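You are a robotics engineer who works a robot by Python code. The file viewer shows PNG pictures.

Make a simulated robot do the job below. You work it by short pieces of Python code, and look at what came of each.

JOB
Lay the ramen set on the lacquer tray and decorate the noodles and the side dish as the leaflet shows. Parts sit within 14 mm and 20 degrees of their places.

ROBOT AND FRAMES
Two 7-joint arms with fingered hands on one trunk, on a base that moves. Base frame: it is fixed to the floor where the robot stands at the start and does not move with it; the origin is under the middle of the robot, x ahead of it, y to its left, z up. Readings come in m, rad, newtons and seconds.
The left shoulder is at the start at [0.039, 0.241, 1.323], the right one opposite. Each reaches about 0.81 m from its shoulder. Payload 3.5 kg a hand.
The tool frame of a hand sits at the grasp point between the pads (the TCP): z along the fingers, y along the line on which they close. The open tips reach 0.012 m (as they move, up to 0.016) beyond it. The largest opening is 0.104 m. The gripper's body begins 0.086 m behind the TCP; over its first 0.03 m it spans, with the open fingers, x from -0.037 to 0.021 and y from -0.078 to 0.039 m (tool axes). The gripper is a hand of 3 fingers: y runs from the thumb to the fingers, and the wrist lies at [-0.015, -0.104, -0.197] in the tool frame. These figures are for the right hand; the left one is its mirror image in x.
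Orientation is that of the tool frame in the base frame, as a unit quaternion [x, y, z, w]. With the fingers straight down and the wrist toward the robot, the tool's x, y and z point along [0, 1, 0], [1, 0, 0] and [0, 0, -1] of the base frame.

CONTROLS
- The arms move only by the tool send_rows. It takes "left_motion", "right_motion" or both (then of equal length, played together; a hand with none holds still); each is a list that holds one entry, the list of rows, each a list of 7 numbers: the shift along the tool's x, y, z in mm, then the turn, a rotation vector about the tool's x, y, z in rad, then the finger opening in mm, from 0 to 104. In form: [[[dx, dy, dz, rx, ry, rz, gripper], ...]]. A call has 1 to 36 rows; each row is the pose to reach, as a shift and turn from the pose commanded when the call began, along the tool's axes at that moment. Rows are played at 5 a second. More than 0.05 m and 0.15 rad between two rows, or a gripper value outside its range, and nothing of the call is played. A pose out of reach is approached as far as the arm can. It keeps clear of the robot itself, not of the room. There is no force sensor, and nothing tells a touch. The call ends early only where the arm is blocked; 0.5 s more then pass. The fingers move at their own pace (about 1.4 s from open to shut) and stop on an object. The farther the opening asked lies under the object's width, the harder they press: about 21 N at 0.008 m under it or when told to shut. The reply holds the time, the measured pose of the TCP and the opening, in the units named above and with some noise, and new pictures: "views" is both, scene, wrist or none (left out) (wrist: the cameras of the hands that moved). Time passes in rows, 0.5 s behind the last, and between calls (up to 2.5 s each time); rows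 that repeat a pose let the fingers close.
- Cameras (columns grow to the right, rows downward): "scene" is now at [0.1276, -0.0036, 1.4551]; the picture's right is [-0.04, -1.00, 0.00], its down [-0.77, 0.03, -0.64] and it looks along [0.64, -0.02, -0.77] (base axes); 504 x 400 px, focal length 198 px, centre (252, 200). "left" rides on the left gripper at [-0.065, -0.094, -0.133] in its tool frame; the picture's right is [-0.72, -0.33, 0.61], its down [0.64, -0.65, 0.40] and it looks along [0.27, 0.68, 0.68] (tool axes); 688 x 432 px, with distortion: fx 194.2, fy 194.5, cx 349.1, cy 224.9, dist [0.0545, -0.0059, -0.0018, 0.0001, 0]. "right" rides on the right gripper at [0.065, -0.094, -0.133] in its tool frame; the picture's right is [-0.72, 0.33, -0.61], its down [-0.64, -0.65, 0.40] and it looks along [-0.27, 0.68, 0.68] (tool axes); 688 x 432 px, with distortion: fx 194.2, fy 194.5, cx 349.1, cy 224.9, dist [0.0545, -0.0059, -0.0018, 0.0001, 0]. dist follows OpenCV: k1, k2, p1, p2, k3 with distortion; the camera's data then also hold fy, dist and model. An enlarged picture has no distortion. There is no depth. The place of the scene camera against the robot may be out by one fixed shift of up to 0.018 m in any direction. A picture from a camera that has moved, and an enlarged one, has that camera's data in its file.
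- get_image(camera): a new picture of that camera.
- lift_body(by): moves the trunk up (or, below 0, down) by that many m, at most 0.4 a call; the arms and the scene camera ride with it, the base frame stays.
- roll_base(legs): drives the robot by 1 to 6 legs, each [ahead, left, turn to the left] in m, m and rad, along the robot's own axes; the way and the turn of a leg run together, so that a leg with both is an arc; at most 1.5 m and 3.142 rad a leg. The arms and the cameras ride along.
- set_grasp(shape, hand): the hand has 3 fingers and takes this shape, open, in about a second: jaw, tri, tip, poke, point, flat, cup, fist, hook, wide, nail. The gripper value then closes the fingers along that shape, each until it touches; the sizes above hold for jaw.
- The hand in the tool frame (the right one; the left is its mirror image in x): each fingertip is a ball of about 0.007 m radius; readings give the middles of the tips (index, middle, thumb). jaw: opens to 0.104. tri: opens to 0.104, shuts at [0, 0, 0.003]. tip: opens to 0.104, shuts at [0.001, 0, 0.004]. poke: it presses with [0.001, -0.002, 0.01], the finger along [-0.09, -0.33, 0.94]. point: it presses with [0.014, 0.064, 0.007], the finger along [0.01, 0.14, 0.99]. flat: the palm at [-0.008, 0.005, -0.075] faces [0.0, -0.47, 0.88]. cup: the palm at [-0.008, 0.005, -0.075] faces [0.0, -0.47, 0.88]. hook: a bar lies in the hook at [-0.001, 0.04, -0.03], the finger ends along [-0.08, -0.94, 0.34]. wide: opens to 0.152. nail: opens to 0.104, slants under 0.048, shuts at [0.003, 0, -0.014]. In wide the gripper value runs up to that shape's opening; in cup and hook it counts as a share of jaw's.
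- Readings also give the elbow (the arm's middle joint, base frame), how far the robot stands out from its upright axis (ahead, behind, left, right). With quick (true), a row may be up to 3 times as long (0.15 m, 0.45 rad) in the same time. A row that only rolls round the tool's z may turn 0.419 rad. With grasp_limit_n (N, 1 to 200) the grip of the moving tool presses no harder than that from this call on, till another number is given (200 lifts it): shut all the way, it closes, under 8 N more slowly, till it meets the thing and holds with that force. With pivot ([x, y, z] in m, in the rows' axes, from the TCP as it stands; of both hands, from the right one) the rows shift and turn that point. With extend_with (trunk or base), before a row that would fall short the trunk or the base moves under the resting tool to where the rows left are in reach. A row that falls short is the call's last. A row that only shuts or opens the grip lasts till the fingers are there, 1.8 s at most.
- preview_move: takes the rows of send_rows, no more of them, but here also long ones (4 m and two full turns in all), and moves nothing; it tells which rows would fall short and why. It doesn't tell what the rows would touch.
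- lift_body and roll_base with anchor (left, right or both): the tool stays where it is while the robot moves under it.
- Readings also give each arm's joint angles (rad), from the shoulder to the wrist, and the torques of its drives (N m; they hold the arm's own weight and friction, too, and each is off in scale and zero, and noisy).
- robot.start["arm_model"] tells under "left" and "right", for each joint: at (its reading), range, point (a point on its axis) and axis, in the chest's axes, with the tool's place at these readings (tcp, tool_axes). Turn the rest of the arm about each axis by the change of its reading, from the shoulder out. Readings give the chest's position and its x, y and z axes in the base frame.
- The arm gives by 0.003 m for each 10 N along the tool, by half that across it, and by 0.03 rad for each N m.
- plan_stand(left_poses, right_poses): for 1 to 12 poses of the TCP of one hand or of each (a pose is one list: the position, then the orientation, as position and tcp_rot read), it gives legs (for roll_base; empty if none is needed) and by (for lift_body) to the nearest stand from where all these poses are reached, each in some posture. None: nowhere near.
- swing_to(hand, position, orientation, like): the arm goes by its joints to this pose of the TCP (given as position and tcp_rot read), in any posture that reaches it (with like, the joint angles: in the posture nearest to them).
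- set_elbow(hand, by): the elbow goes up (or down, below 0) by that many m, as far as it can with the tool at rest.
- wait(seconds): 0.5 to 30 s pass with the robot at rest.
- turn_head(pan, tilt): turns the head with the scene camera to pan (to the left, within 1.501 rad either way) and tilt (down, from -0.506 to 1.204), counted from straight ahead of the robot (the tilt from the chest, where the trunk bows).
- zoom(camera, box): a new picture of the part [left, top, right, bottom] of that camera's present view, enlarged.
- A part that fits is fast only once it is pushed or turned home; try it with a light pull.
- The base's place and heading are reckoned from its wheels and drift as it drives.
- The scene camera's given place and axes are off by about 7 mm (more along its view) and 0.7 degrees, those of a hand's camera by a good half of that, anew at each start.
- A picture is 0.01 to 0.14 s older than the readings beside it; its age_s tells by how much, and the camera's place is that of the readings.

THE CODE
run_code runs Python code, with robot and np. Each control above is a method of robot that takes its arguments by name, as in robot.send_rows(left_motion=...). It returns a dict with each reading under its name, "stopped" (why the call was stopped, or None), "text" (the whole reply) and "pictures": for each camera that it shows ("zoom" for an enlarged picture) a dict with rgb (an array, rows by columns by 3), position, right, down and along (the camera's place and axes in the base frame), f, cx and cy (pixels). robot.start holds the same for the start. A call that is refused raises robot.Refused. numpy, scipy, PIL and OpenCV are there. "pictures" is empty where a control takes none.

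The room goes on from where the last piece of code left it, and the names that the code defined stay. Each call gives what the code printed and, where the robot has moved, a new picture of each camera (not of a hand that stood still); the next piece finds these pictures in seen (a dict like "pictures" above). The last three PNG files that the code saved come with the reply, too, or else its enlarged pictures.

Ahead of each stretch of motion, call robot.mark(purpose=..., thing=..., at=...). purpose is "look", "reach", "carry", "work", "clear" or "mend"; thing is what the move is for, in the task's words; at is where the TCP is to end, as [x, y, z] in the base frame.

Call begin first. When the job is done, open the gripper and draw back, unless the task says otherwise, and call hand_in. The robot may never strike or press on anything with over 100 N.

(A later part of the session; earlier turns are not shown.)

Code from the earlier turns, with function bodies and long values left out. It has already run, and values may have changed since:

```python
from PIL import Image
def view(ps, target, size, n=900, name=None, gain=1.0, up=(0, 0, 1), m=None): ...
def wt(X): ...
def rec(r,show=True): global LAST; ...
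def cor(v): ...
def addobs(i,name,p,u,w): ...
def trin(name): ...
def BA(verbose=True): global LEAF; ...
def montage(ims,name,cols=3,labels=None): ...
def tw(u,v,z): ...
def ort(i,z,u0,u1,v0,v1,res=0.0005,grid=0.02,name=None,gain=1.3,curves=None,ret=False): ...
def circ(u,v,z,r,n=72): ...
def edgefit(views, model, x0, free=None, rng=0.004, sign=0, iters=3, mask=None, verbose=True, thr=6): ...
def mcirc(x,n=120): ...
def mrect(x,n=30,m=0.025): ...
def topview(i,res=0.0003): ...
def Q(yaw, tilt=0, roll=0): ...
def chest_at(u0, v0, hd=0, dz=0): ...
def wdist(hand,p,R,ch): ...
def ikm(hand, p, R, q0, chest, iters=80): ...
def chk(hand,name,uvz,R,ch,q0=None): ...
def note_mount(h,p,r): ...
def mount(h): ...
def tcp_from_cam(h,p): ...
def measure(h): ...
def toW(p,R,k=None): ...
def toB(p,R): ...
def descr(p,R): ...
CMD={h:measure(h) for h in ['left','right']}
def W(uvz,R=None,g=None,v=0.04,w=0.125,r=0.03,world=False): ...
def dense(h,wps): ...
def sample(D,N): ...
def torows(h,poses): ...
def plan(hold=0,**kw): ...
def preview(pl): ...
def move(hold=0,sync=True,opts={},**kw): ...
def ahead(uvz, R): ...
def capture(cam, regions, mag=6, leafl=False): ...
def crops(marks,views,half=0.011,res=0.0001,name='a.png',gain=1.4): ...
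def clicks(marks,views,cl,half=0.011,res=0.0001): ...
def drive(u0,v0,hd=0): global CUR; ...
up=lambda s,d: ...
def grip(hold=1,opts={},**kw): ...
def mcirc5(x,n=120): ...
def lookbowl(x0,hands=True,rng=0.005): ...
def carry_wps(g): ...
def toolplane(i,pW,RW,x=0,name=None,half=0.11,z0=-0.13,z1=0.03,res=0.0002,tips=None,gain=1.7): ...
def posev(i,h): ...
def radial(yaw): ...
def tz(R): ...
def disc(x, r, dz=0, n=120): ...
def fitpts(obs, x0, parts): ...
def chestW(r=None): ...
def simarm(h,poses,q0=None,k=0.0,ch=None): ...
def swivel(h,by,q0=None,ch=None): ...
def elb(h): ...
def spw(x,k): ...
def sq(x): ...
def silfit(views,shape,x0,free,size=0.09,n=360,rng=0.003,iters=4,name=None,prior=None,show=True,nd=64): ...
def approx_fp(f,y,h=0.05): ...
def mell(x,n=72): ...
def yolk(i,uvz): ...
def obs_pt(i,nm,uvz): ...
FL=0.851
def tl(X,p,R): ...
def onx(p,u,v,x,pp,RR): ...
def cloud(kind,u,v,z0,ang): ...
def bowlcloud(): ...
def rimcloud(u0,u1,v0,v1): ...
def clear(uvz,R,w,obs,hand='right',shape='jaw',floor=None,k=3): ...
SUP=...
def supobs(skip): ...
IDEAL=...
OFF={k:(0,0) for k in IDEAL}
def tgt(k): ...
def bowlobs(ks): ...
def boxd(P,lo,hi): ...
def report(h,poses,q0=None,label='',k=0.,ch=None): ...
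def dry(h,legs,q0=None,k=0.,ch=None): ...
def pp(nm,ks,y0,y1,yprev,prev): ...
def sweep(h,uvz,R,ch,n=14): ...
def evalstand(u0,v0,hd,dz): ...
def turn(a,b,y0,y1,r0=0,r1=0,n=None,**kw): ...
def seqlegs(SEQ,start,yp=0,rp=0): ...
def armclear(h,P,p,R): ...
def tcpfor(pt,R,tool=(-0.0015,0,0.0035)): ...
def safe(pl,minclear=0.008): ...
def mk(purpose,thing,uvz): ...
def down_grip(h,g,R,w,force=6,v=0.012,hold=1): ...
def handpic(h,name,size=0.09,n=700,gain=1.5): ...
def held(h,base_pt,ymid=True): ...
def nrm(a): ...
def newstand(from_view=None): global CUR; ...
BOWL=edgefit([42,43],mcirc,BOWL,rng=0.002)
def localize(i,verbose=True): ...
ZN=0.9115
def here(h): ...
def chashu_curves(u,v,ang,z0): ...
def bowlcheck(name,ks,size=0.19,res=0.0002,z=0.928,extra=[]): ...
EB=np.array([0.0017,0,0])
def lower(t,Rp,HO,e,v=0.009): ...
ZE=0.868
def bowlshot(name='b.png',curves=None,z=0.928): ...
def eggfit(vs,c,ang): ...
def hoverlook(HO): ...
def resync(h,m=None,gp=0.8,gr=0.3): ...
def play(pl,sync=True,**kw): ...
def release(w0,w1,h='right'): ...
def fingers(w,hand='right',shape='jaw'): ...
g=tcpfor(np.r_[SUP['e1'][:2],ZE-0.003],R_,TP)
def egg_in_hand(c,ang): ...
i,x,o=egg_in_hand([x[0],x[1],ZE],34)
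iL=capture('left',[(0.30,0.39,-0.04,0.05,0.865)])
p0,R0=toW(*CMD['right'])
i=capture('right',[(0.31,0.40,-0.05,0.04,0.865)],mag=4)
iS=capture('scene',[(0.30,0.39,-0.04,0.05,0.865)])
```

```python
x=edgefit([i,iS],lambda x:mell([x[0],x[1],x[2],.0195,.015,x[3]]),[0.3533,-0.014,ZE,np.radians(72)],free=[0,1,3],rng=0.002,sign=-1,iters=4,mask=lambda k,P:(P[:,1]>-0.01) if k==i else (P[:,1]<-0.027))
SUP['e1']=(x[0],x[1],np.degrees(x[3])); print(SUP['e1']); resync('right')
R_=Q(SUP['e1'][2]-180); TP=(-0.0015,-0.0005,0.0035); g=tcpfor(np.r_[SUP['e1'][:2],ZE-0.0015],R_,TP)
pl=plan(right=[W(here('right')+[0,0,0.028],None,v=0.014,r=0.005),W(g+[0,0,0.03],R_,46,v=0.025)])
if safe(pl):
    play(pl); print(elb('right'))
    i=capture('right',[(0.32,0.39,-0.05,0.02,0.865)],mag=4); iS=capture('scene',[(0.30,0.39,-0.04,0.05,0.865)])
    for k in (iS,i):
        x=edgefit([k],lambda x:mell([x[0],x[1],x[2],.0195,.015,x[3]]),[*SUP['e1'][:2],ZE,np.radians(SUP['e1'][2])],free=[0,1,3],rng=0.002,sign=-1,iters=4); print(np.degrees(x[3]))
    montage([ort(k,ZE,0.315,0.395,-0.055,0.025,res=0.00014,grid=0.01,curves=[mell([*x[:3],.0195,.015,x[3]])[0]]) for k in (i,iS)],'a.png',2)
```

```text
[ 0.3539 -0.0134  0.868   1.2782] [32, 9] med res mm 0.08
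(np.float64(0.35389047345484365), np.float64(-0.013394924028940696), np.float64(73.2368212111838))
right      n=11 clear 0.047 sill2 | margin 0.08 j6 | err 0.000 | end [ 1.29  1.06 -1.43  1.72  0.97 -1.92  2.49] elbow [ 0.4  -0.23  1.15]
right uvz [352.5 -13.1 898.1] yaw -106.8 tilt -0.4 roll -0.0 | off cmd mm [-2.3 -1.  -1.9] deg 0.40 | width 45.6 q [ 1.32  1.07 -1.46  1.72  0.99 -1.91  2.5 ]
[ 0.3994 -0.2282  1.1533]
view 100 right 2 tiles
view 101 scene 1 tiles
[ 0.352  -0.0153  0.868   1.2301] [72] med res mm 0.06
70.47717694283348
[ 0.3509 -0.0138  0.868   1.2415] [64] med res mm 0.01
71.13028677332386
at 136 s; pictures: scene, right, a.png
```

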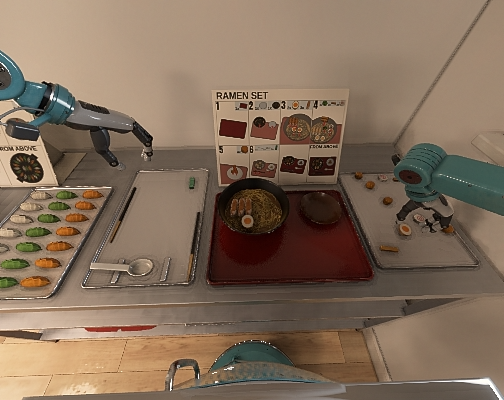

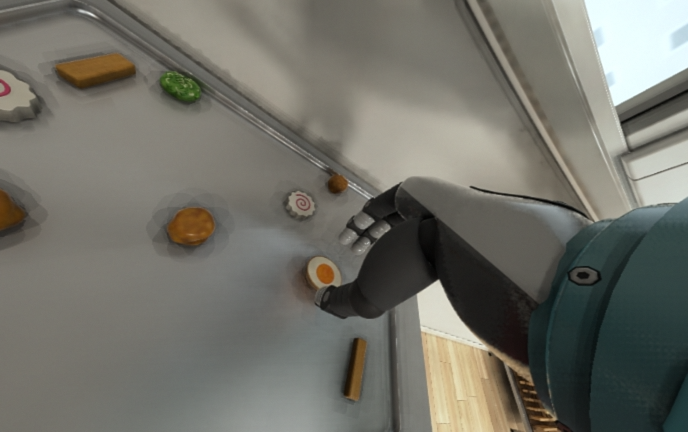

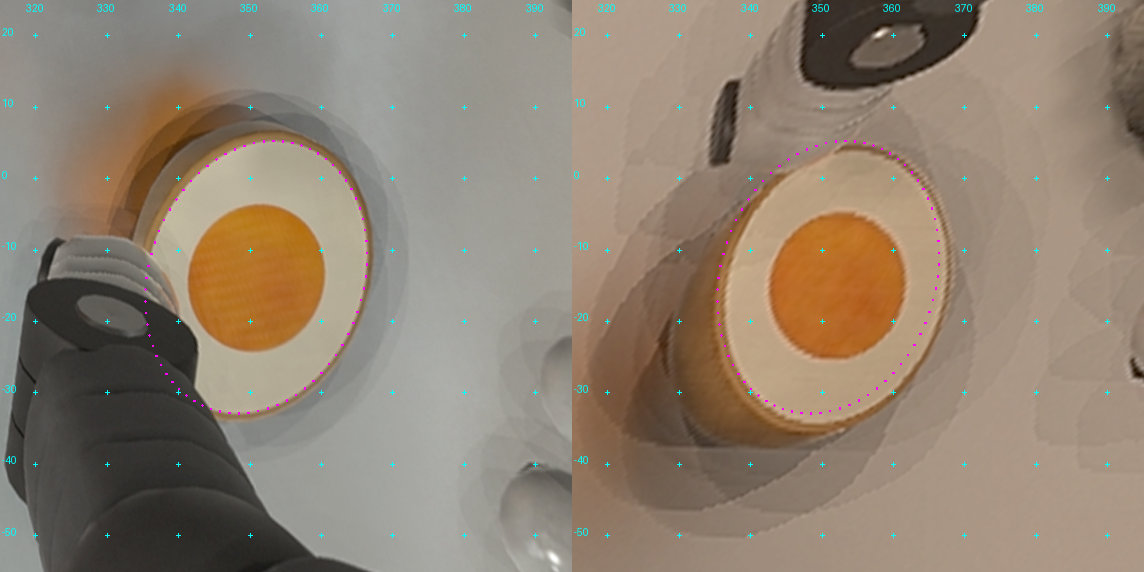

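```python
import inspect
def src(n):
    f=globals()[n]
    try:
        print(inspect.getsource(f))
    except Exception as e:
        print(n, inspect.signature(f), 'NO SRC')
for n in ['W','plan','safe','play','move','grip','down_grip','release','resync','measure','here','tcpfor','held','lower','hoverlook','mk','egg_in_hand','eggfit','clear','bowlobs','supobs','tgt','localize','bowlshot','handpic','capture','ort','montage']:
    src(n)
print(SUP); print(IDEAL); print(OFF); print(BOWL)
```

```text
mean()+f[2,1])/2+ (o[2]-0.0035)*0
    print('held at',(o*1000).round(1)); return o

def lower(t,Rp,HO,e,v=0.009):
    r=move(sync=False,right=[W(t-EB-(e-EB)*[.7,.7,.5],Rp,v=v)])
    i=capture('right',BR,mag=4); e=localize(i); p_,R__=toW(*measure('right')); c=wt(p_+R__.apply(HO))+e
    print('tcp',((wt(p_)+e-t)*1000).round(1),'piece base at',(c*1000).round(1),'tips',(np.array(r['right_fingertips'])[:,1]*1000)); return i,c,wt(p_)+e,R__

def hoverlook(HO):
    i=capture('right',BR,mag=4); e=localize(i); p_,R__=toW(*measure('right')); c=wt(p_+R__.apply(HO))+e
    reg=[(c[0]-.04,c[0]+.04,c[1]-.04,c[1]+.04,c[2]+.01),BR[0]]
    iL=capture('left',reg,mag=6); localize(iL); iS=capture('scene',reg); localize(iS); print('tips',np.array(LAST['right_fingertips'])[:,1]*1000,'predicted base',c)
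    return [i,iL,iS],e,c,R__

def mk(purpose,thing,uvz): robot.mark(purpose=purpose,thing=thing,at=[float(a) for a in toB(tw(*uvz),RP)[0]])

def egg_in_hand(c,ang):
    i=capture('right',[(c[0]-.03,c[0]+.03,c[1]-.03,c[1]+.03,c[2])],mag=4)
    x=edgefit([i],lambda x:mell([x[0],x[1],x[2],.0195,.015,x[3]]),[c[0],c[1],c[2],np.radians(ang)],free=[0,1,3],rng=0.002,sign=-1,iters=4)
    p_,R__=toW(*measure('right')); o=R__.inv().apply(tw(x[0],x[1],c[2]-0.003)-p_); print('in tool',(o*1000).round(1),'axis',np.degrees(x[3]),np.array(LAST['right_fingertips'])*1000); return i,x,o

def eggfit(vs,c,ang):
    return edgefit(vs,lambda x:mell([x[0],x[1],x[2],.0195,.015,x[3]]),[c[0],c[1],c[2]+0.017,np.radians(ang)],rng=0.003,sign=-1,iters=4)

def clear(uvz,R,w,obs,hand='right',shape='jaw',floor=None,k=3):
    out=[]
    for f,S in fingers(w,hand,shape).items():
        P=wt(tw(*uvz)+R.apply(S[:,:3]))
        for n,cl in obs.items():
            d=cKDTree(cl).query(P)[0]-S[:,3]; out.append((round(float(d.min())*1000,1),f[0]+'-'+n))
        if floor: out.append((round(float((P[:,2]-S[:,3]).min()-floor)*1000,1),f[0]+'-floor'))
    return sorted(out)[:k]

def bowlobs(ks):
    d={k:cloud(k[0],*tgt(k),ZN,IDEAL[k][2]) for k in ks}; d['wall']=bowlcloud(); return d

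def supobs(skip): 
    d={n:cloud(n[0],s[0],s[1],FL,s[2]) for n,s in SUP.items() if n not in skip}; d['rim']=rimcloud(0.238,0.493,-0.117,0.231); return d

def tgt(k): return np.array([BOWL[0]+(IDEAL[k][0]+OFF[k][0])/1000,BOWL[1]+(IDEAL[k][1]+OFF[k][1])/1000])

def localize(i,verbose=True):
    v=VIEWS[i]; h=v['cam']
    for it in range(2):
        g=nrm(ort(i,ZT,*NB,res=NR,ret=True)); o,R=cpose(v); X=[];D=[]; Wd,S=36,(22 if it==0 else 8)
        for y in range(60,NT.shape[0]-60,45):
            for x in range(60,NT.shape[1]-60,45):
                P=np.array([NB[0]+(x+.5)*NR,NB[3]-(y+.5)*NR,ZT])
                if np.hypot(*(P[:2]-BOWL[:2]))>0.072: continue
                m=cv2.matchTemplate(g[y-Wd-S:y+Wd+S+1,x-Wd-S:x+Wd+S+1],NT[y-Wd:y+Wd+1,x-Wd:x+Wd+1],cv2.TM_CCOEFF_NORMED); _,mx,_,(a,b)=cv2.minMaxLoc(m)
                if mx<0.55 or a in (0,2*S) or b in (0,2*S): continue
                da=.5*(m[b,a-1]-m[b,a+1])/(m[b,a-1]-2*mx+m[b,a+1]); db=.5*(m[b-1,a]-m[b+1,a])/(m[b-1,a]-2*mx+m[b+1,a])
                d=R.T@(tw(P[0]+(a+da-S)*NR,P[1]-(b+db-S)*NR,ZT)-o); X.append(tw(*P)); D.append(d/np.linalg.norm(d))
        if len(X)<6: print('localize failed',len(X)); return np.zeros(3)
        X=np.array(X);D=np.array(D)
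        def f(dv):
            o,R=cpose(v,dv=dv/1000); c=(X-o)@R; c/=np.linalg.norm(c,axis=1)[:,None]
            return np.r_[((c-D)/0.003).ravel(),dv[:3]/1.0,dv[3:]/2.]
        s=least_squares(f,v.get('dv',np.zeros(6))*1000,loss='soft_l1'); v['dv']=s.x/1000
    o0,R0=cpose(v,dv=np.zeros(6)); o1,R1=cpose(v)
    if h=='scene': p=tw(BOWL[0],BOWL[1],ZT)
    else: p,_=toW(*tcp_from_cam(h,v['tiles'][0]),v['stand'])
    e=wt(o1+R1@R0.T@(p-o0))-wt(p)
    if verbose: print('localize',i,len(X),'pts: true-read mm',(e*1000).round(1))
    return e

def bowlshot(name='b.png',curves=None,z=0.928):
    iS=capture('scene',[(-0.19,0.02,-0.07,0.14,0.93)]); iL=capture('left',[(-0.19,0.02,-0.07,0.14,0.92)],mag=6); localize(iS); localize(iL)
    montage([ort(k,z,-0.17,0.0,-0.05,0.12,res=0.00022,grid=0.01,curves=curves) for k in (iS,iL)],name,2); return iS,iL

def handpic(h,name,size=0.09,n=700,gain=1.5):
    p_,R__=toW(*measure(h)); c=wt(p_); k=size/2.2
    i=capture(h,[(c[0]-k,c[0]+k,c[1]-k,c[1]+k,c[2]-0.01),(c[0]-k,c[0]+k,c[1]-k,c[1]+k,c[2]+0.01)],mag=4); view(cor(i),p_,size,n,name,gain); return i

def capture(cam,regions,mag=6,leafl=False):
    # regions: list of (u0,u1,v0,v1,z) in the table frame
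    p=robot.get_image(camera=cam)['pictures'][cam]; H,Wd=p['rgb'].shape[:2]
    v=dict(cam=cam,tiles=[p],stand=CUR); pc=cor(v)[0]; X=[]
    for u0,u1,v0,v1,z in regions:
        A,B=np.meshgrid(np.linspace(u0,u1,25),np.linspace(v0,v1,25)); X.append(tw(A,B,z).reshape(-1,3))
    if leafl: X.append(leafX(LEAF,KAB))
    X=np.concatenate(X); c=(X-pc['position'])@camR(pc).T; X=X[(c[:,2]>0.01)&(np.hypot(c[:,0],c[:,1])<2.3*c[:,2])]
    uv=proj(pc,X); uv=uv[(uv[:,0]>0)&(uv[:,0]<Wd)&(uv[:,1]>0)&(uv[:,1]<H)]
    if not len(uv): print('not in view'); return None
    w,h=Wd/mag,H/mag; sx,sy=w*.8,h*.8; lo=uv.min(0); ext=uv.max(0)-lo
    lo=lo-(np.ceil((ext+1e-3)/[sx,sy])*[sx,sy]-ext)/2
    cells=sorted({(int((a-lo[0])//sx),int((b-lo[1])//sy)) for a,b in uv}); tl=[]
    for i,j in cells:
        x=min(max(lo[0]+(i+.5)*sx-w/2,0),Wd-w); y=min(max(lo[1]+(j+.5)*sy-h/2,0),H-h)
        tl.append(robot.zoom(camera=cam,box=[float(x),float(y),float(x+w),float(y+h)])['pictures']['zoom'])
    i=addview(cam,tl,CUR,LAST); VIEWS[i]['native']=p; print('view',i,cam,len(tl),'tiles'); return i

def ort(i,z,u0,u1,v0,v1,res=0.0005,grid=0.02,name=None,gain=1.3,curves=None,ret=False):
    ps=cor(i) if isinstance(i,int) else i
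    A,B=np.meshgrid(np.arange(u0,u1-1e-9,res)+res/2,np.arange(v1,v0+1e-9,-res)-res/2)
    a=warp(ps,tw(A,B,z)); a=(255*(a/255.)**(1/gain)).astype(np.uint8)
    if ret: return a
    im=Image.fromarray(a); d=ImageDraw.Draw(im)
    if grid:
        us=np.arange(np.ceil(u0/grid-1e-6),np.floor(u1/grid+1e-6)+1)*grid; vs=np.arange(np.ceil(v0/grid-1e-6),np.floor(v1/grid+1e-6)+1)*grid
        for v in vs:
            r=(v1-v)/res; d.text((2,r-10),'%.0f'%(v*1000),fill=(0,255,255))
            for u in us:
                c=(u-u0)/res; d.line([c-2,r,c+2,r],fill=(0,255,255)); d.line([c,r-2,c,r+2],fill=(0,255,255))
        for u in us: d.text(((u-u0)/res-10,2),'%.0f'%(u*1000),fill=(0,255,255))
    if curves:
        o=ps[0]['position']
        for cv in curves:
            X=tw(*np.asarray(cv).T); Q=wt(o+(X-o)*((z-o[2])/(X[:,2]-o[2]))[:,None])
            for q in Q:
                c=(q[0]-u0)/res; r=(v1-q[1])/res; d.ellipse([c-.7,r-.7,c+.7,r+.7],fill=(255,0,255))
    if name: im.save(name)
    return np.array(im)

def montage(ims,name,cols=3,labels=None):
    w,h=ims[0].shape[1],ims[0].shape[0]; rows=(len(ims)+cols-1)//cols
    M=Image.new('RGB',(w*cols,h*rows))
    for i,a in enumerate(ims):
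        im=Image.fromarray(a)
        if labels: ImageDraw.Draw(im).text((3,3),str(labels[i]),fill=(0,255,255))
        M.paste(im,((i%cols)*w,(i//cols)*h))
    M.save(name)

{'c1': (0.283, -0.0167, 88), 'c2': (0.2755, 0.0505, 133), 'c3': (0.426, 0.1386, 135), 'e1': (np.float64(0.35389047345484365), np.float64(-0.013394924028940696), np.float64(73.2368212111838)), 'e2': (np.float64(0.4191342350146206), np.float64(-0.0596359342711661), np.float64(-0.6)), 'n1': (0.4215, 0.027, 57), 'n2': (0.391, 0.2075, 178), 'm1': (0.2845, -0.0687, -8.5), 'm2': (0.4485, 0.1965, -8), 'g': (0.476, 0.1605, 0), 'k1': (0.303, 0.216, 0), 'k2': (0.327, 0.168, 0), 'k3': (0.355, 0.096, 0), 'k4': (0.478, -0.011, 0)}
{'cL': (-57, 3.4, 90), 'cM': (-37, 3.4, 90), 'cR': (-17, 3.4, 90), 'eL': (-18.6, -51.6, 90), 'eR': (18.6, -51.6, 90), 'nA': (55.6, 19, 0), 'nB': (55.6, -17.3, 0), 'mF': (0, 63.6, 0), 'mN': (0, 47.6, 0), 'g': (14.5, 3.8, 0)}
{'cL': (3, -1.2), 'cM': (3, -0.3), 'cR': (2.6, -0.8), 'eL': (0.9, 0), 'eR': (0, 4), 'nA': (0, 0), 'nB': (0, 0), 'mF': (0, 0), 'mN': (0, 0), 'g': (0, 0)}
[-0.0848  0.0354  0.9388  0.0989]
at 136 s; pictures: none, as the robot has not moved
```

```python
p=robot.get_image(camera='scene')['pictures']['scene']; Image.fromarray(p['rgb']).resize((1260,1000),Image.BICUBIC).save('a.png')
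iS,iL=bowlshot('b.png')
i=handpic('right','c.png',size=0.12)
```

```text
view 102 scene 4 tiles
view 103 left 6 tiles
localize 102 128 pts: true-read mm [ 1.4 -0.1 -0.1]
localize 103 103 pts: true-read mm [1.8 0.2 0.5]
view 104 right 4 tiles
at 136 s; pictures: a.png, b.png, c.png
```

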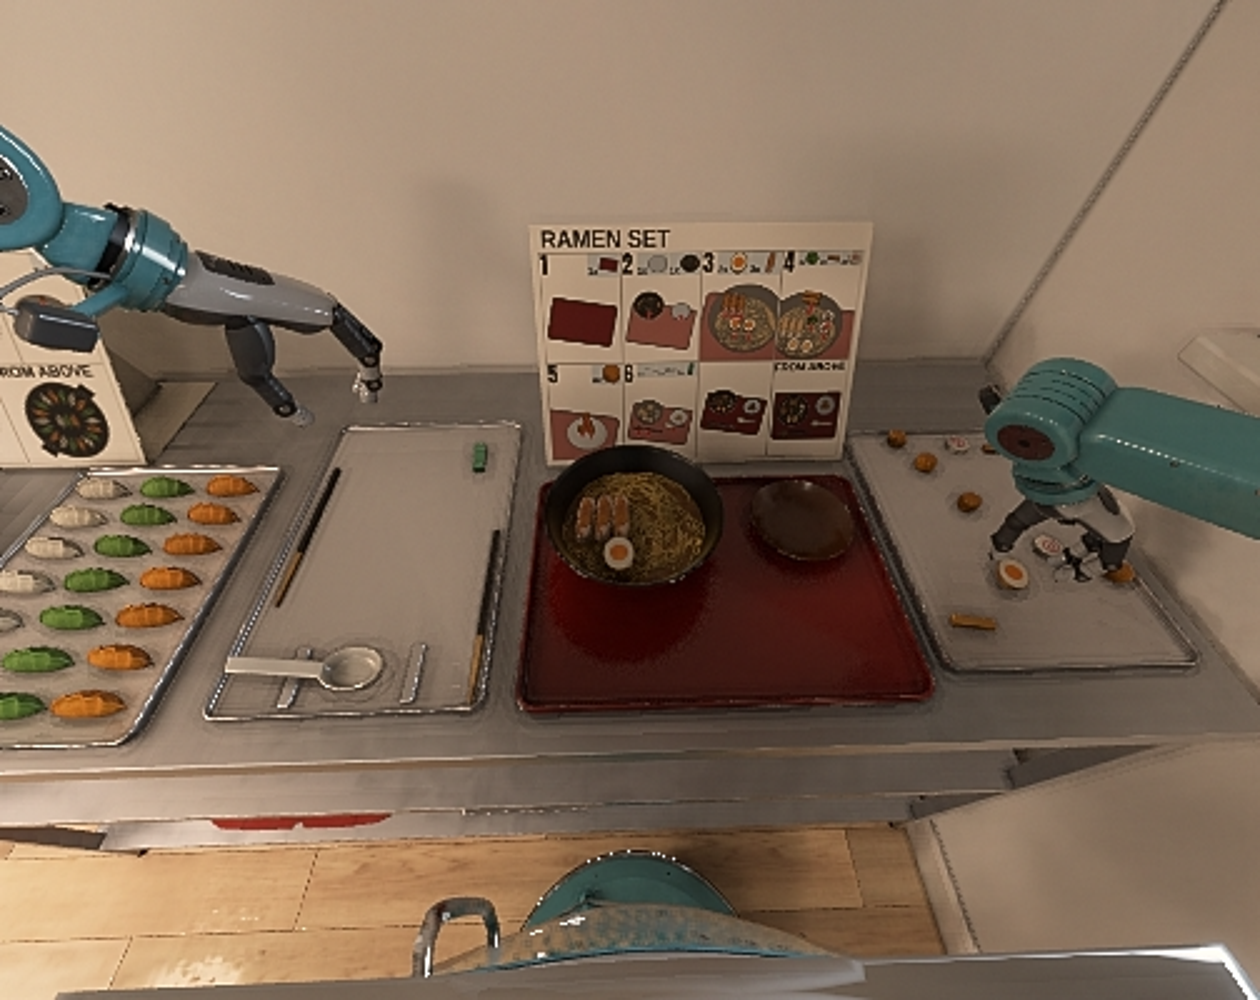

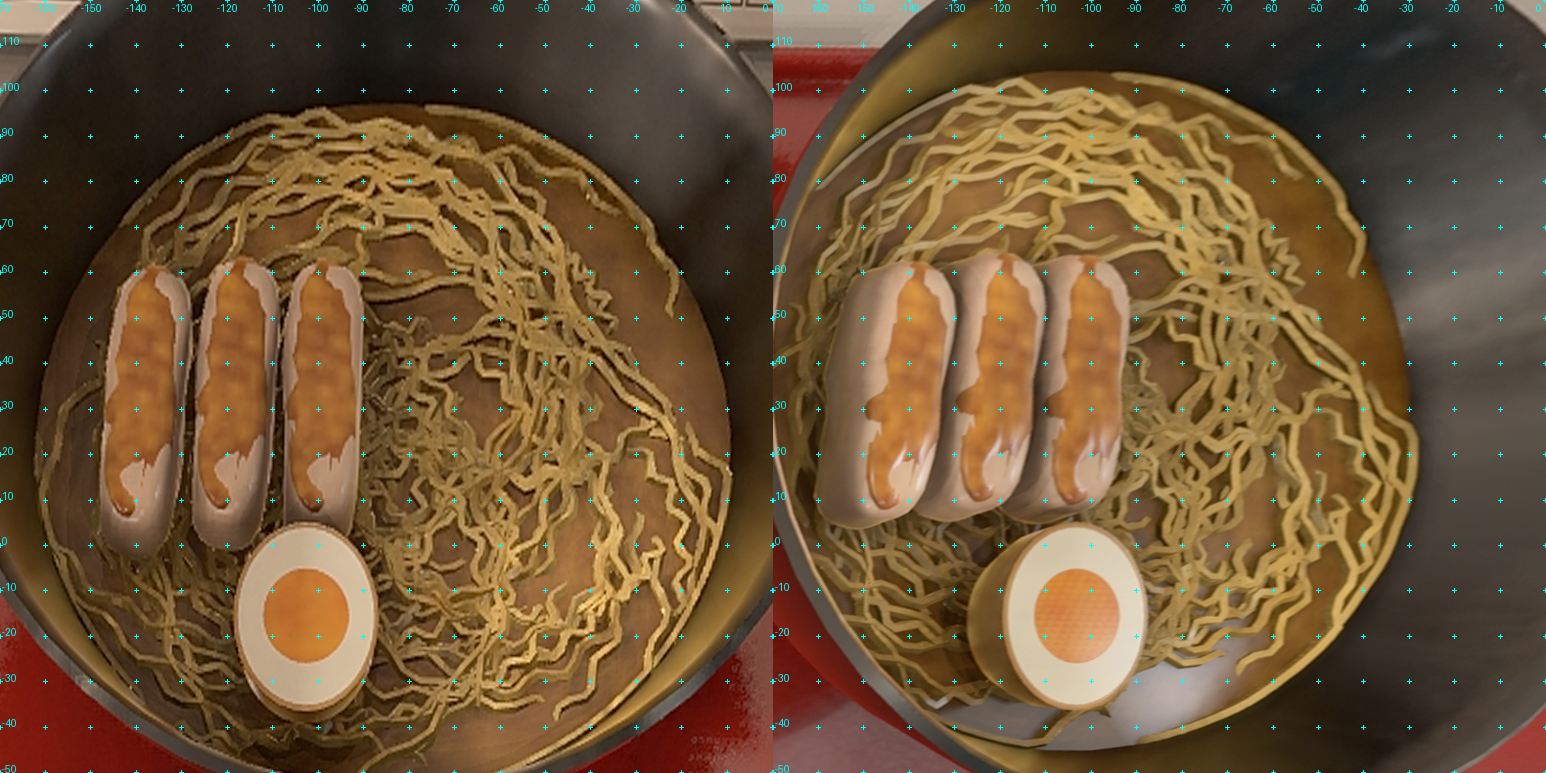

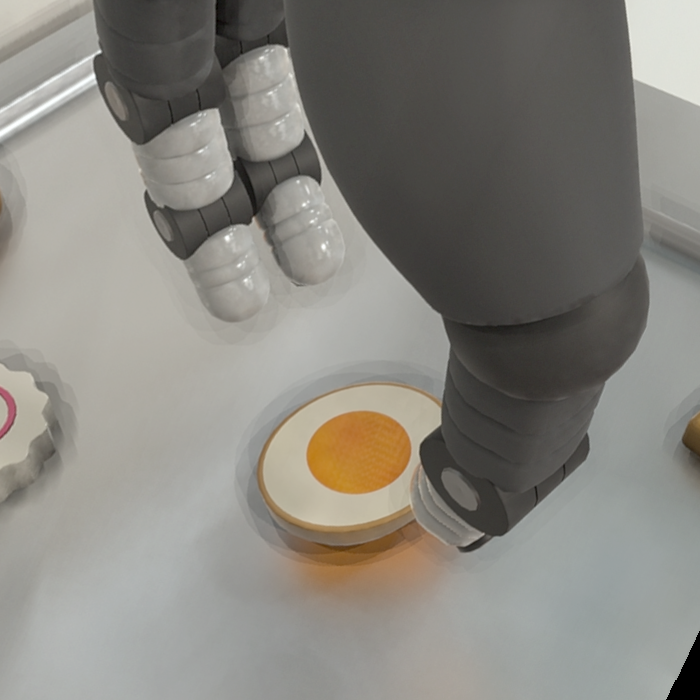

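View /workdir/runs/start0/lf_r2.png

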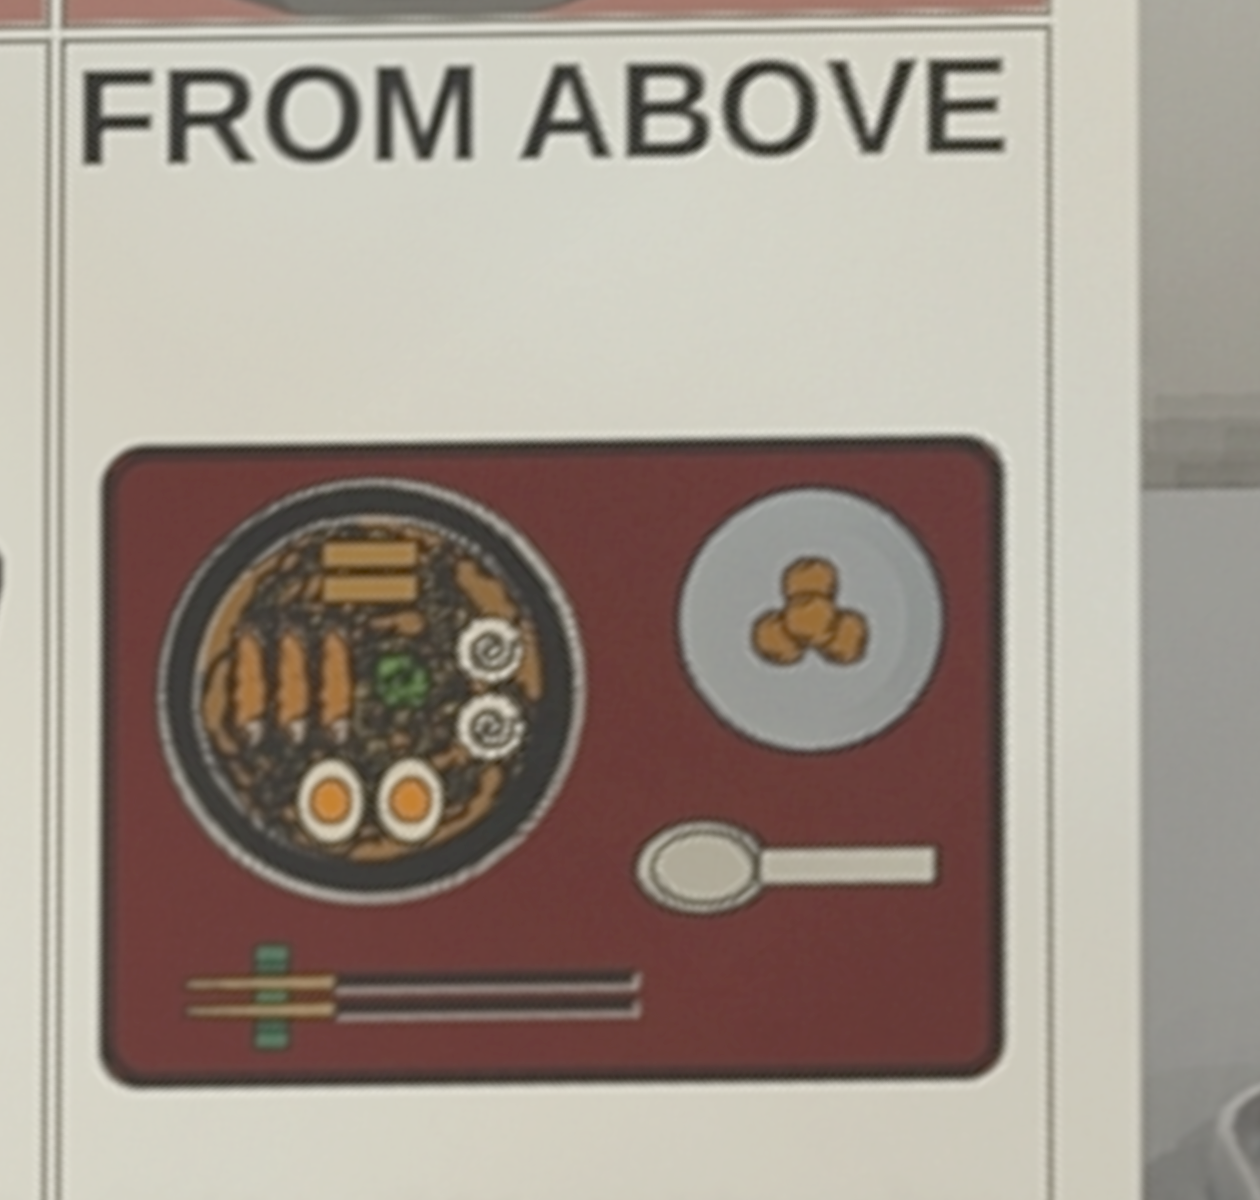

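```python
for n in ['c1','c2','c3','e2']: SUP.pop(n,None)
i,x,o=egg_in_hand([0.3509,-0.0138,ZE],71)
SUP['e1']=(x[0],x[1],np.degrees(x[3])); TP=(-0.0015,-0.0005,0.0035)
Rg=Q(SUP['e1'][2]-180); g=tcpfor([x[0],x[1],ZE-0.0012],Rg,TP); print(g,here('right'),clear(g,Rg,44,supobs(['e1']),floor=FL))
for off in [(4,0),(5,0),(6,0),(5,1)]:
  OFF['eR']=off
  for tilt in (0,5,8):
    for dz in (0.002,0.004):
        Rp=Q(90,tilt); t=tcpfor([*tgt('eR'),ZN+0.0173-0.0012+dz],Rp,TP)
        print(off,tilt,dz,clear(t,Rp,30,bowlobs(['cM','cR','eL'])),clear(t,Rp,34,bowlobs(['cM','cR','eL'])))
print(np.array(LAST['right_fingertips'])*1000)
```

```text
view 105 right 1 tiles
[ 0.3509 -0.0138  0.868   1.2442] [65] med res mm 0.04
in tool [-1.1 -1.1 33.1] axis 71.28509082210711 [[  5.8  29.7   4.7]
 [-11.1  29.9   4.5]
 [ -0.4 -31.    3. ]]
[ 0.3518 -0.0125  0.8703] [ 0.3529 -0.0129  0.8985] [(7.5, 'i-floor'), (7.5, 'm-floor'), (7.5, 't-floor')]
(4, 0) 0 0.002 [(-5.1, 'm-eL'), (-4.8, 'i-eL'), (11.2, 't-wall')] [(-6.2, 'i-eL'), (-6.2, 'm-eL'), (10.0, 't-wall')]
(4, 0) 0 0.004 [(-3.8, 'm-eL'), (-3.6, 'i-eL'), (12.1, 't-wall')] [(-5.3, 'i-eL'), (-4.8, 'm-eL'), (10.9, 't-wall')]
(4, 0) 5 0.002 [(-3.7, 'i-eL'), (-3.6, 'm-eL'), (10.0, 't-wall')] [(-5.2, 'i-eL'), (-4.8, 'm-eL'), (8.6, 't-wall')]
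(4, 0) 5 0.004 [(-2.6, 'i-eL'), (-2.1, 'm-eL'), (10.9, 't-wall')] [(-3.5, 'i-eL'), (-3.3, 'm-eL'), (9.5, 't-wall')]
(4, 0) 8 0.002 [(-3.0, 'i-eL'), (-2.5, 'm-eL'), (8.6, 't-wall')] [(-4.1, 'i-eL'), (-3.8, 'm-eL'), (7.1, 't-wall')]
(4, 0) 8 0.004 [(-1.7, 'i-eL'), (-1.3, 'm-eL'), (9.5, 't-wall')] [(-2.3, 'i-eL'), (-2.1, 'm-eL'), (8.1, 't-wall')]
(5, 0) 0 0.002 [(-4.6, 'm-eL'), (-3.9, 'i-eL'), (10.6, 't-wall')] [(-5.8, 'm-eL'), (-5.6, 'i-eL'), (9.4, 't-wall')]
(5, 0) 0 0.004 [(-3.1, 'm-eL'), (-2.9, 'i-eL'), (11.5, 't-wall')] [(-4.5, 'i-eL'), (-4.2, 'm-eL'), (10.4, 't-wall')]
(5, 0) 5 0.002 [(-2.9, 'm-eL'), (-2.8, 'i-eL'), (9.3, 't-wall')] [(-4.4, 'i-eL'), (-3.9, 'm-eL'), (7.9, 't-wall')]
(5, 0) 5 0.004 [(-1.9, 'i-eL'), (-1.4, 'm-eL'), (10.2, 't-wall')] [(-3.0, 'i-eL'), (-2.7, 'm-eL'), (8.9, 't-wall')]
(5, 0) 8 0.002 [(-2.2, 'i-eL'), (-1.9, 'm-eL'), (7.9, 't-wall')] [(-3.5, 'i-eL'), (-3.1, 'm-eL'), (6.5, 't-wall')]
(5, 0) 8 0.004 [(-1.0, 'i-eL'), (-0.6, 'm-eL'), (8.9, 't-wall')] [(-1.9, 'i-eL'), (-1.6, 'm-eL'), (7.4, 't-wall')]
(6, 0) 0 0.002 [(-4.1, 'm-eL'), (-3.2, 'i-eL'), (10.0, 't-wall')] [(-5.1, 'm-eL'), (-4.8, 'i-eL'), (8.9, 't-wall')]
(6, 0) 0 0.004 [(-2.4, 'm-eL'), (-2.2, 'i-eL'), (10.9, 't-wall')] [(-3.8, 'm-eL'), (-3.6, 'i-eL'), (9.8, 't-wall')]
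(6, 0) 5 0.002 [(-2.2, 'm-eL'), (-2.0, 'i-eL'), (8.7, 't-wall')] [(-3.6, 'i-eL'), (-3.4, 'm-eL'), (7.2, 't-wall')]
(6, 0) 5 0.004 [(-1.1, 'i-eL'), (-0.8, 'm-eL'), (9.6, 't-wall')] [(-2.4, 'i-eL'), (-2.0, 'm-eL'), (8.2, 't-wall')]
(6, 0) 8 0.002 [(-1.4, 'i-eL'), (-1.2, 'm-eL'), (7.3, 't-wall')] [(-2.9, 'i-eL'), (-2.4, 'm-eL'), (5.8, 't-wall')]
(6, 0) 8 0.004 [(-0.3, 'i-eL'), (0.1, 'm-eL'), (8.2, 't-wall')] [(-1.4, 'i-eL'), (-1.0, 'm-eL'), (6.7, 't-wall')]
(5, 1) 0 0.002 [(-4.5, 'm-eL'), (-4.2, 'i-eL'), (11.3, 't-wall')] [(-5.9, 'i-eL'), (-5.5, 'm-eL'), (10.1, 't-wall')]
(5, 1) 0 0.004 [(-3.1, 'i-eL'), (-2.9, 'm-eL'), (12.2, 't-wall')] [(-4.8, 'i-eL'), (-4.1, 'm-eL'), (11.0, 't-wall')]
(5, 1) 5 0.002 [(-2.9, 'i-eL'), (-2.7, 'm-eL'), (9.9, 't-wall')] [(-4.7, 'i-eL'), (-3.7, 'm-eL'), (8.5, 't-wall')]
(5, 1) 5 0.004 [(-2.0, 'i-eL'), (-1.2, 'm-eL'), (10.8, 't-wall')] [(-3.2, 'i-eL'), (-2.4, 'm-eL'), (9.4, 't-wall')]
(5, 1) 8 0.002 [(-2.4, 'i-eL'), (-1.7, 'm-eL'), (8.5, 't-wall')] [(-3.8, 'i-eL'), (-2.9, 'm-eL'), (7.1, 't-wall')]
(5, 1) 8 0.004 [(-1.2, 'i-eL'), (-0.4, 'm-eL'), (9.4, 't-wall')] [(-2.1, 'i-eL'), (-1.4, 'm-eL'), (8.0, 't-wall')]
[[  5.8  29.7   4.7]
 [-11.1  29.9   4.5]
 [ -0.4 -31.    3. ]]
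at 136 s; pictures: 972_zoom.png
```

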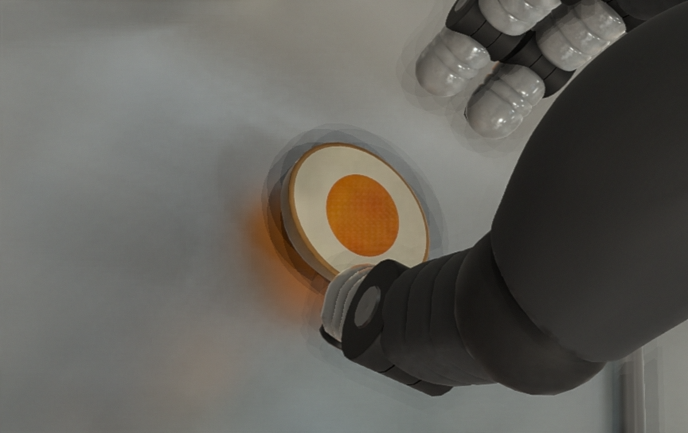

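```python
for off in [(4,1),(5,1),(6,1),(5,2)]:
  OFF['eR']=off
  for tilt in (10,12,15):
    for dz in (0.002,0.0035):
        Rp=Q(90,tilt); t=tcpfor([*tgt('eR'),ZN+dz],Rp,np.array(TP)+[0,0,0.0161])
        print(off,tilt,dz,clear(t,Rp,30,bowlobs(['cM','cR','eL'])),clear(t,Rp,35,bowlobs(['cM','cR','eL'])))
OFF['eR']=(5,1); Rp=Q(90,12); t=tcpfor([*tgt('eR'),ZN+0.003],Rp,np.array(TP)+[0,0,0.0161])
y0=SUP['e1'][2]-180
legs=[('down',[W(g,Rg,44,v=0.012)]),('carry',[W(g+[0,0,0.035],Rg,v=0.02),W([0.28,-0.04,0.97],Q(-75)),W([0.13,-0.04,0.99],Q(5)),W(t+[0.015,0,0.055],Rp),W(t+[0.003,0,0.02],Rp,v=0.02)])]
dry('right',legs)
```

```text
(4, 1) 10 0.002 [(-0.6, 'i-eL'), (0.0, 'm-eL'), (6.3, 't-wall')] [(-2.3, 'i-eL'), (-1.4, 'm-eL'), (4.4, 't-wall')]
(4, 1) 10 0.0035 [(0.2, 'i-eL'), (1.1, 'm-eL'), (7.0, 't-wall')] [(-1.2, 'i-eL'), (-0.4, 'm-eL'), (5.1, 't-wall')]
(4, 1) 12 0.002 [(0.3, 'i-eL'), (1.0, 'm-eL'), (5.0, 't-wall')] [(-1.3, 'i-eL'), (-0.5, 'm-eL'), (3.0, 't-wall')]
(4, 1) 12 0.0035 [(1.1, 'i-eL'), (2.0, 'm-eL'), (5.6, 't-wall')] [(-0.2, 'i-eL'), (0.5, 'm-eL'), (3.7, 't-wall')]
(4, 1) 15 0.002 [(1.7, 'i-eL'), (2.6, 'm-eL'), (3.0, 't-wall')] [(0.2, 'i-eL'), (1.0, 'm-eL'), (1.0, 't-wall')]
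(4, 1) 15 0.0035 [(2.5, 'i-eL'), (3.4, 'm-eL'), (3.7, 't-wall')] [(1.3, 'i-eL'), (1.7, 't-wall'), (2.0, 'm-eL')]
(5, 1) 10 0.002 [(0.3, 'i-eL'), (0.8, 'm-eL'), (5.6, 't-wall')] [(-1.5, 'i-eL'), (-0.6, 'm-eL'), (3.7, 't-wall')]
(5, 1) 10 0.0035 [(1.0, 'i-eL'), (1.7, 'm-eL'), (6.3, 't-wall')] [(-0.5, 'i-eL'), (0.2, 'm-eL'), (4.4, 't-wall')]
(5, 1) 12 0.002 [(1.2, 'i-eL'), (1.8, 'm-eL'), (4.3, 't-wall')] [(-0.5, 'i-eL'), (0.3, 'm-eL'), (2.4, 't-wall')]
(5, 1) 12 0.0035 [(1.9, 'i-eL'), (2.8, 'm-eL'), (5.0, 't-wall')] [(0.5, 'i-eL'), (1.2, 'm-eL'), (3.0, 't-wall')]
(5, 1) 15 0.002 [(2.3, 't-wall'), (2.5, 'i-eL'), (3.3, 'm-eL')] [(0.3, 't-wall'), (0.9, 'i-eL'), (1.8, 'm-eL')]
(5, 1) 15 0.0035 [(3.0, 't-wall'), (3.3, 'i-eL'), (4.1, 'm-eL')] [(1.0, 't-wall'), (2.0, 'i-eL'), (2.7, 'm-eL')]
(6, 1) 10 0.002 [(1.2, 'i-eL'), (1.5, 'm-eL'), (4.9, 't-wall')] [(-0.7, 'i-eL'), (0.0, 'm-eL'), (3.0, 't-wall')]
(6, 1) 10 0.0035 [(1.9, 'i-eL'), (2.5, 'm-eL'), (5.6, 't-wall')] [(0.2, 'i-eL'), (1.0, 'm-eL'), (3.7, 't-wall')]
(6, 1) 12 0.002 [(2.1, 'i-eL'), (2.5, 'm-eL'), (3.6, 't-wall')] [(0.2, 'i-eL'), (1.1, 'm-eL'), (1.6, 't-wall')]
(6, 1) 12 0.0035 [(2.8, 'i-eL'), (3.4, 'm-eL'), (4.3, 't-wall')] [(1.2, 'i-eL'), (2.0, 'm-eL'), (2.3, 't-wall')]
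(6, 1) 15 0.002 [(1.6, 't-wall'), (3.4, 'i-eL'), (4.0, 'm-eL')] [(-0.3, 't-wall'), (1.7, 'i-eL'), (2.6, 'm-eL')]
(6, 1) 15 0.0035 [(2.3, 't-wall'), (4.1, 'i-eL'), (4.9, 'm-eL')] [(0.3, 't-wall'), (2.7, 'i-eL'), (3.4, 'm-eL')]
(5, 2) 10 0.002 [(0.2, 'i-eL'), (1.0, 'm-eL'), (6.2, 't-wall')] [(-1.7, 'i-eL'), (-0.3, 'm-eL'), (4.3, 't-wall')]
(5, 2) 10 0.0035 [(0.9, 'i-eL'), (2.0, 'm-eL'), (6.9, 't-wall')] [(-0.7, 'i-eL'), (0.5, 'm-eL'), (4.9, 't-wall')]
(5, 2) 12 0.002 [(1.1, 'i-eL'), (2.0, 'm-eL'), (4.8, 't-wall')] [(-0.7, 'i-eL'), (0.6, 'm-eL'), (2.9, 't-wall')]
(5, 2) 12 0.0035 [(1.8, 'i-eL'), (3.0, 'm-eL'), (5.5, 't-wall')] [(0.3, 'i-eL'), (1.5, 'm-eL'), (3.6, 't-wall')]
(5, 2) 15 0.002 [(2.4, 'i-eL'), (2.9, 't-wall'), (3.5, 'm-eL')] [(0.8, 'i-eL'), (0.9, 't-wall'), (2.0, 'm-eL')]
(5, 2) 15 0.0035 [(3.2, 'i-eL'), (3.6, 't-wall'), (4.4, 'm-eL')] [(1.6, 't-wall'), (1.8, 'i-eL'), (3.0, 'm-eL')]
down       n=4 clear 0.055 table8 | margin 0.10 j6 | err 0.000 | end [ 1.28  1.03 -1.48  1.67  0.98 -1.87  2.55] elbow [ 0.39 -0.22  1.14]
carry      n=33 clear 0.057 sill2 | margin 0.02 j6 | err 0.000 | end [ 1.41  0.72 -1.49  1.83  1.84 -0.79 -0.68] elbow [ 0.32 -0.15  1.15]
at 136 s; pictures: none, as the robot has not moved
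```

```python
mk('reach','second egg half',g)
r=move(sync=False,right=[W(g,Rg,44,v=0.012)])
i,x,o=egg_in_hand([x[0],x[1],ZE],71.3); print(wt(toW(*measure('right'))[0]),g)
view(cor(i),tw(x[0],x[1],ZE),0.08,700,'a.png',1.5);
```

```text
right uvz [353.5 -11.8 869.3] yaw -108.7 tilt 0.0 roll 0.0 | off cmd mm [ 1.6  0.7 -1. ] deg 0.04 | width 45.1 q [ 1.3   1.03 -1.51  1.66  0.99 -1.85  2.55]
view 106 right 1 tiles
[ 0.3524 -0.0134  0.868   1.2367] [63] med res mm 0.01
in tool [-1.9 -0.5  4.3] axis 70.85571746757131 [[  5.8  29.7   4.7]
 [-11.1  29.9   4.5]
 [ -0.6 -30.4   2.4]]
[ 0.3535 -0.0118  0.8693] [ 0.3518 -0.0125  0.8703]
at 137 s; pictures: scene, right, a.png
```

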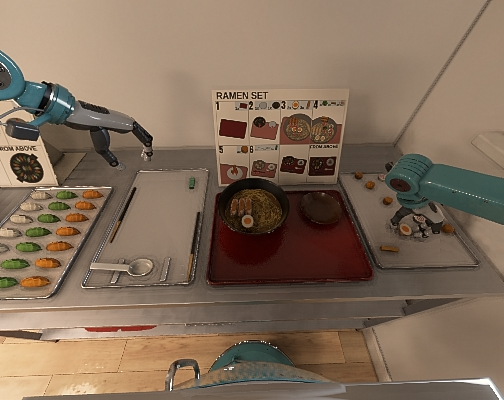

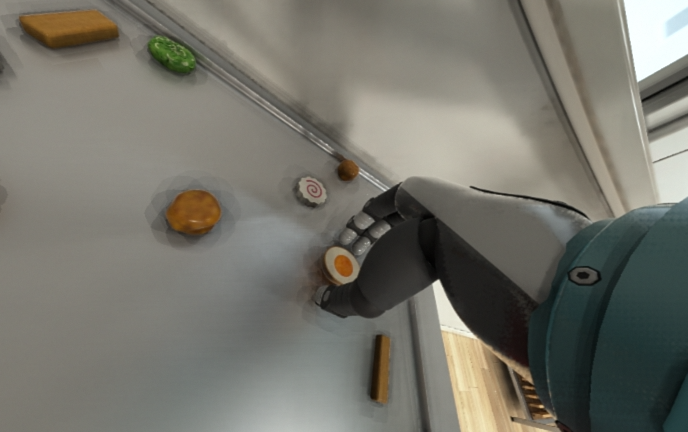

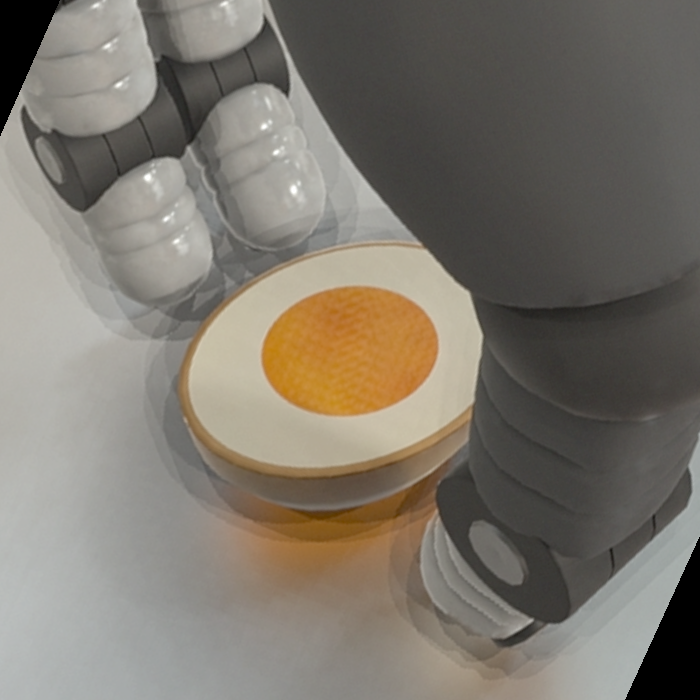

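```python
r=grip(1,opts=dict(grasp_limit_n=5),right=0); print(np.array(r['right_fingertips'])*1000)
i,x2,o=egg_in_hand([x[0],x[1],ZE],71.3)
view(cor(i),tw(x[0],x[1],ZE),0.08,700,'a.png',1.5);
```

```text
right uvz [353.6 -11.9 869.5] yaw -108.7 tilt 0.0 roll 0.0 | off cmd mm [ 1.8  0.6 -0.8] deg 0.06 | width 26.3 q [ 1.3   1.03 -1.51  1.66  0.98 -1.85  2.55]
[[  5.5  19.9   4.2]
 [-11.5  20.3   4.7]
 [  0.2 -19.6   2.8]]
view 107 right 1 tiles
[ 0.3534 -0.0141  0.868   1.2308] [49] med res mm 0.08
in tool [-2.1  0.5  4.5] axis 70.51888524236415 [[  5.5  19.9   4.2]
 [-11.5  20.3   4.7]
 [  0.2 -19.6   2.8]]
at 139 s; pictures: scene, right, a.png
```

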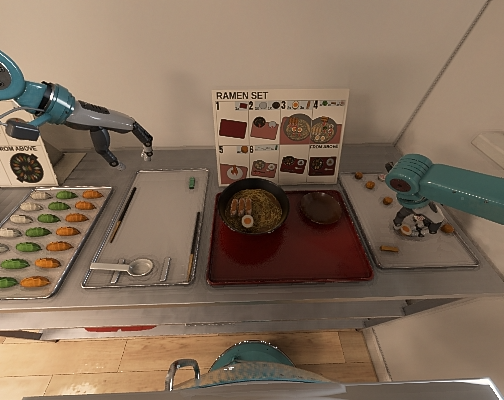

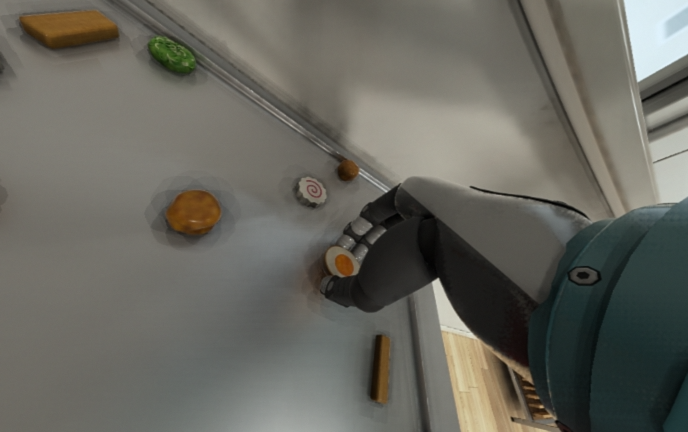

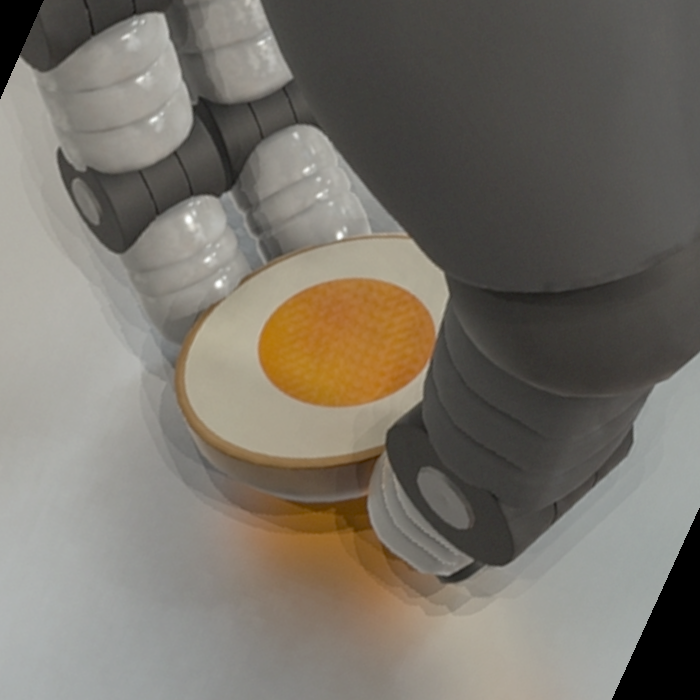

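```python
HO=held('right',[x2[0],x2[1],ZE-0.0173],False)
OFF['eR']=(5,1.5); Rp=Q(93,12); t=tcpfor([*tgt('eR'),ZN+0.003],Rp,HO)
print(t,clear(t,Rp,26.3,bowlobs(['cM','cR','eL'])),clear(t,Rp,33,bowlobs(['cM','cR','eL'])))
g=here('right'); hov=t-EB+[0.002,0,0.022]
pl=plan(right=[W(g+[0,0,0.035],Rg,v=0.02),W([0.28,-0.04,0.97],Q(-78)),W([0.13,-0.04,0.99],Q(5)),W(t+[0.015,0,0.06],Rp),W(hov,Rp,v=0.02)])
if safe(pl):
    mk('carry','second egg half',t); r=play(pl)
    vs,e,c,R_=hoverlook(HO)
    montage([view(cor(k),tw(c[0],c[1],c[2]+0.01),0.12,600,None,1.5)['rgb'] for k in vs],'a.png',3)
```

```text
held at [-2.1  0.5 18.8]
[-0.0567 -0.0166  0.9328] [(2.9, 'm-eL'), (4.1, 'i-eL'), (6.2, 't-wall')] [(0.9, 'm-eL'), (1.4, 'i-eL'), (3.7, 't-wall')]
right      n=33 clear 0.058 sill2 | margin 0.01 j6 | err 0.000 | end [ 1.42  0.7  -1.49  1.79  1.9  -0.82 -0.77] elbow [ 0.32 -0.15  1.15]
right hand would fall short: row 28, 29, 30, 31, 32, 33 (row 28: joint 3, 7 at its end (1 is at the shoulder); short by 0.006 m and 2.793 rad; another posture of the arm reaches the last pose; with extend_with the robot looks for a place from which the rows are in reach)
NOT PLAYED
at 139 s; pictures: scene
```

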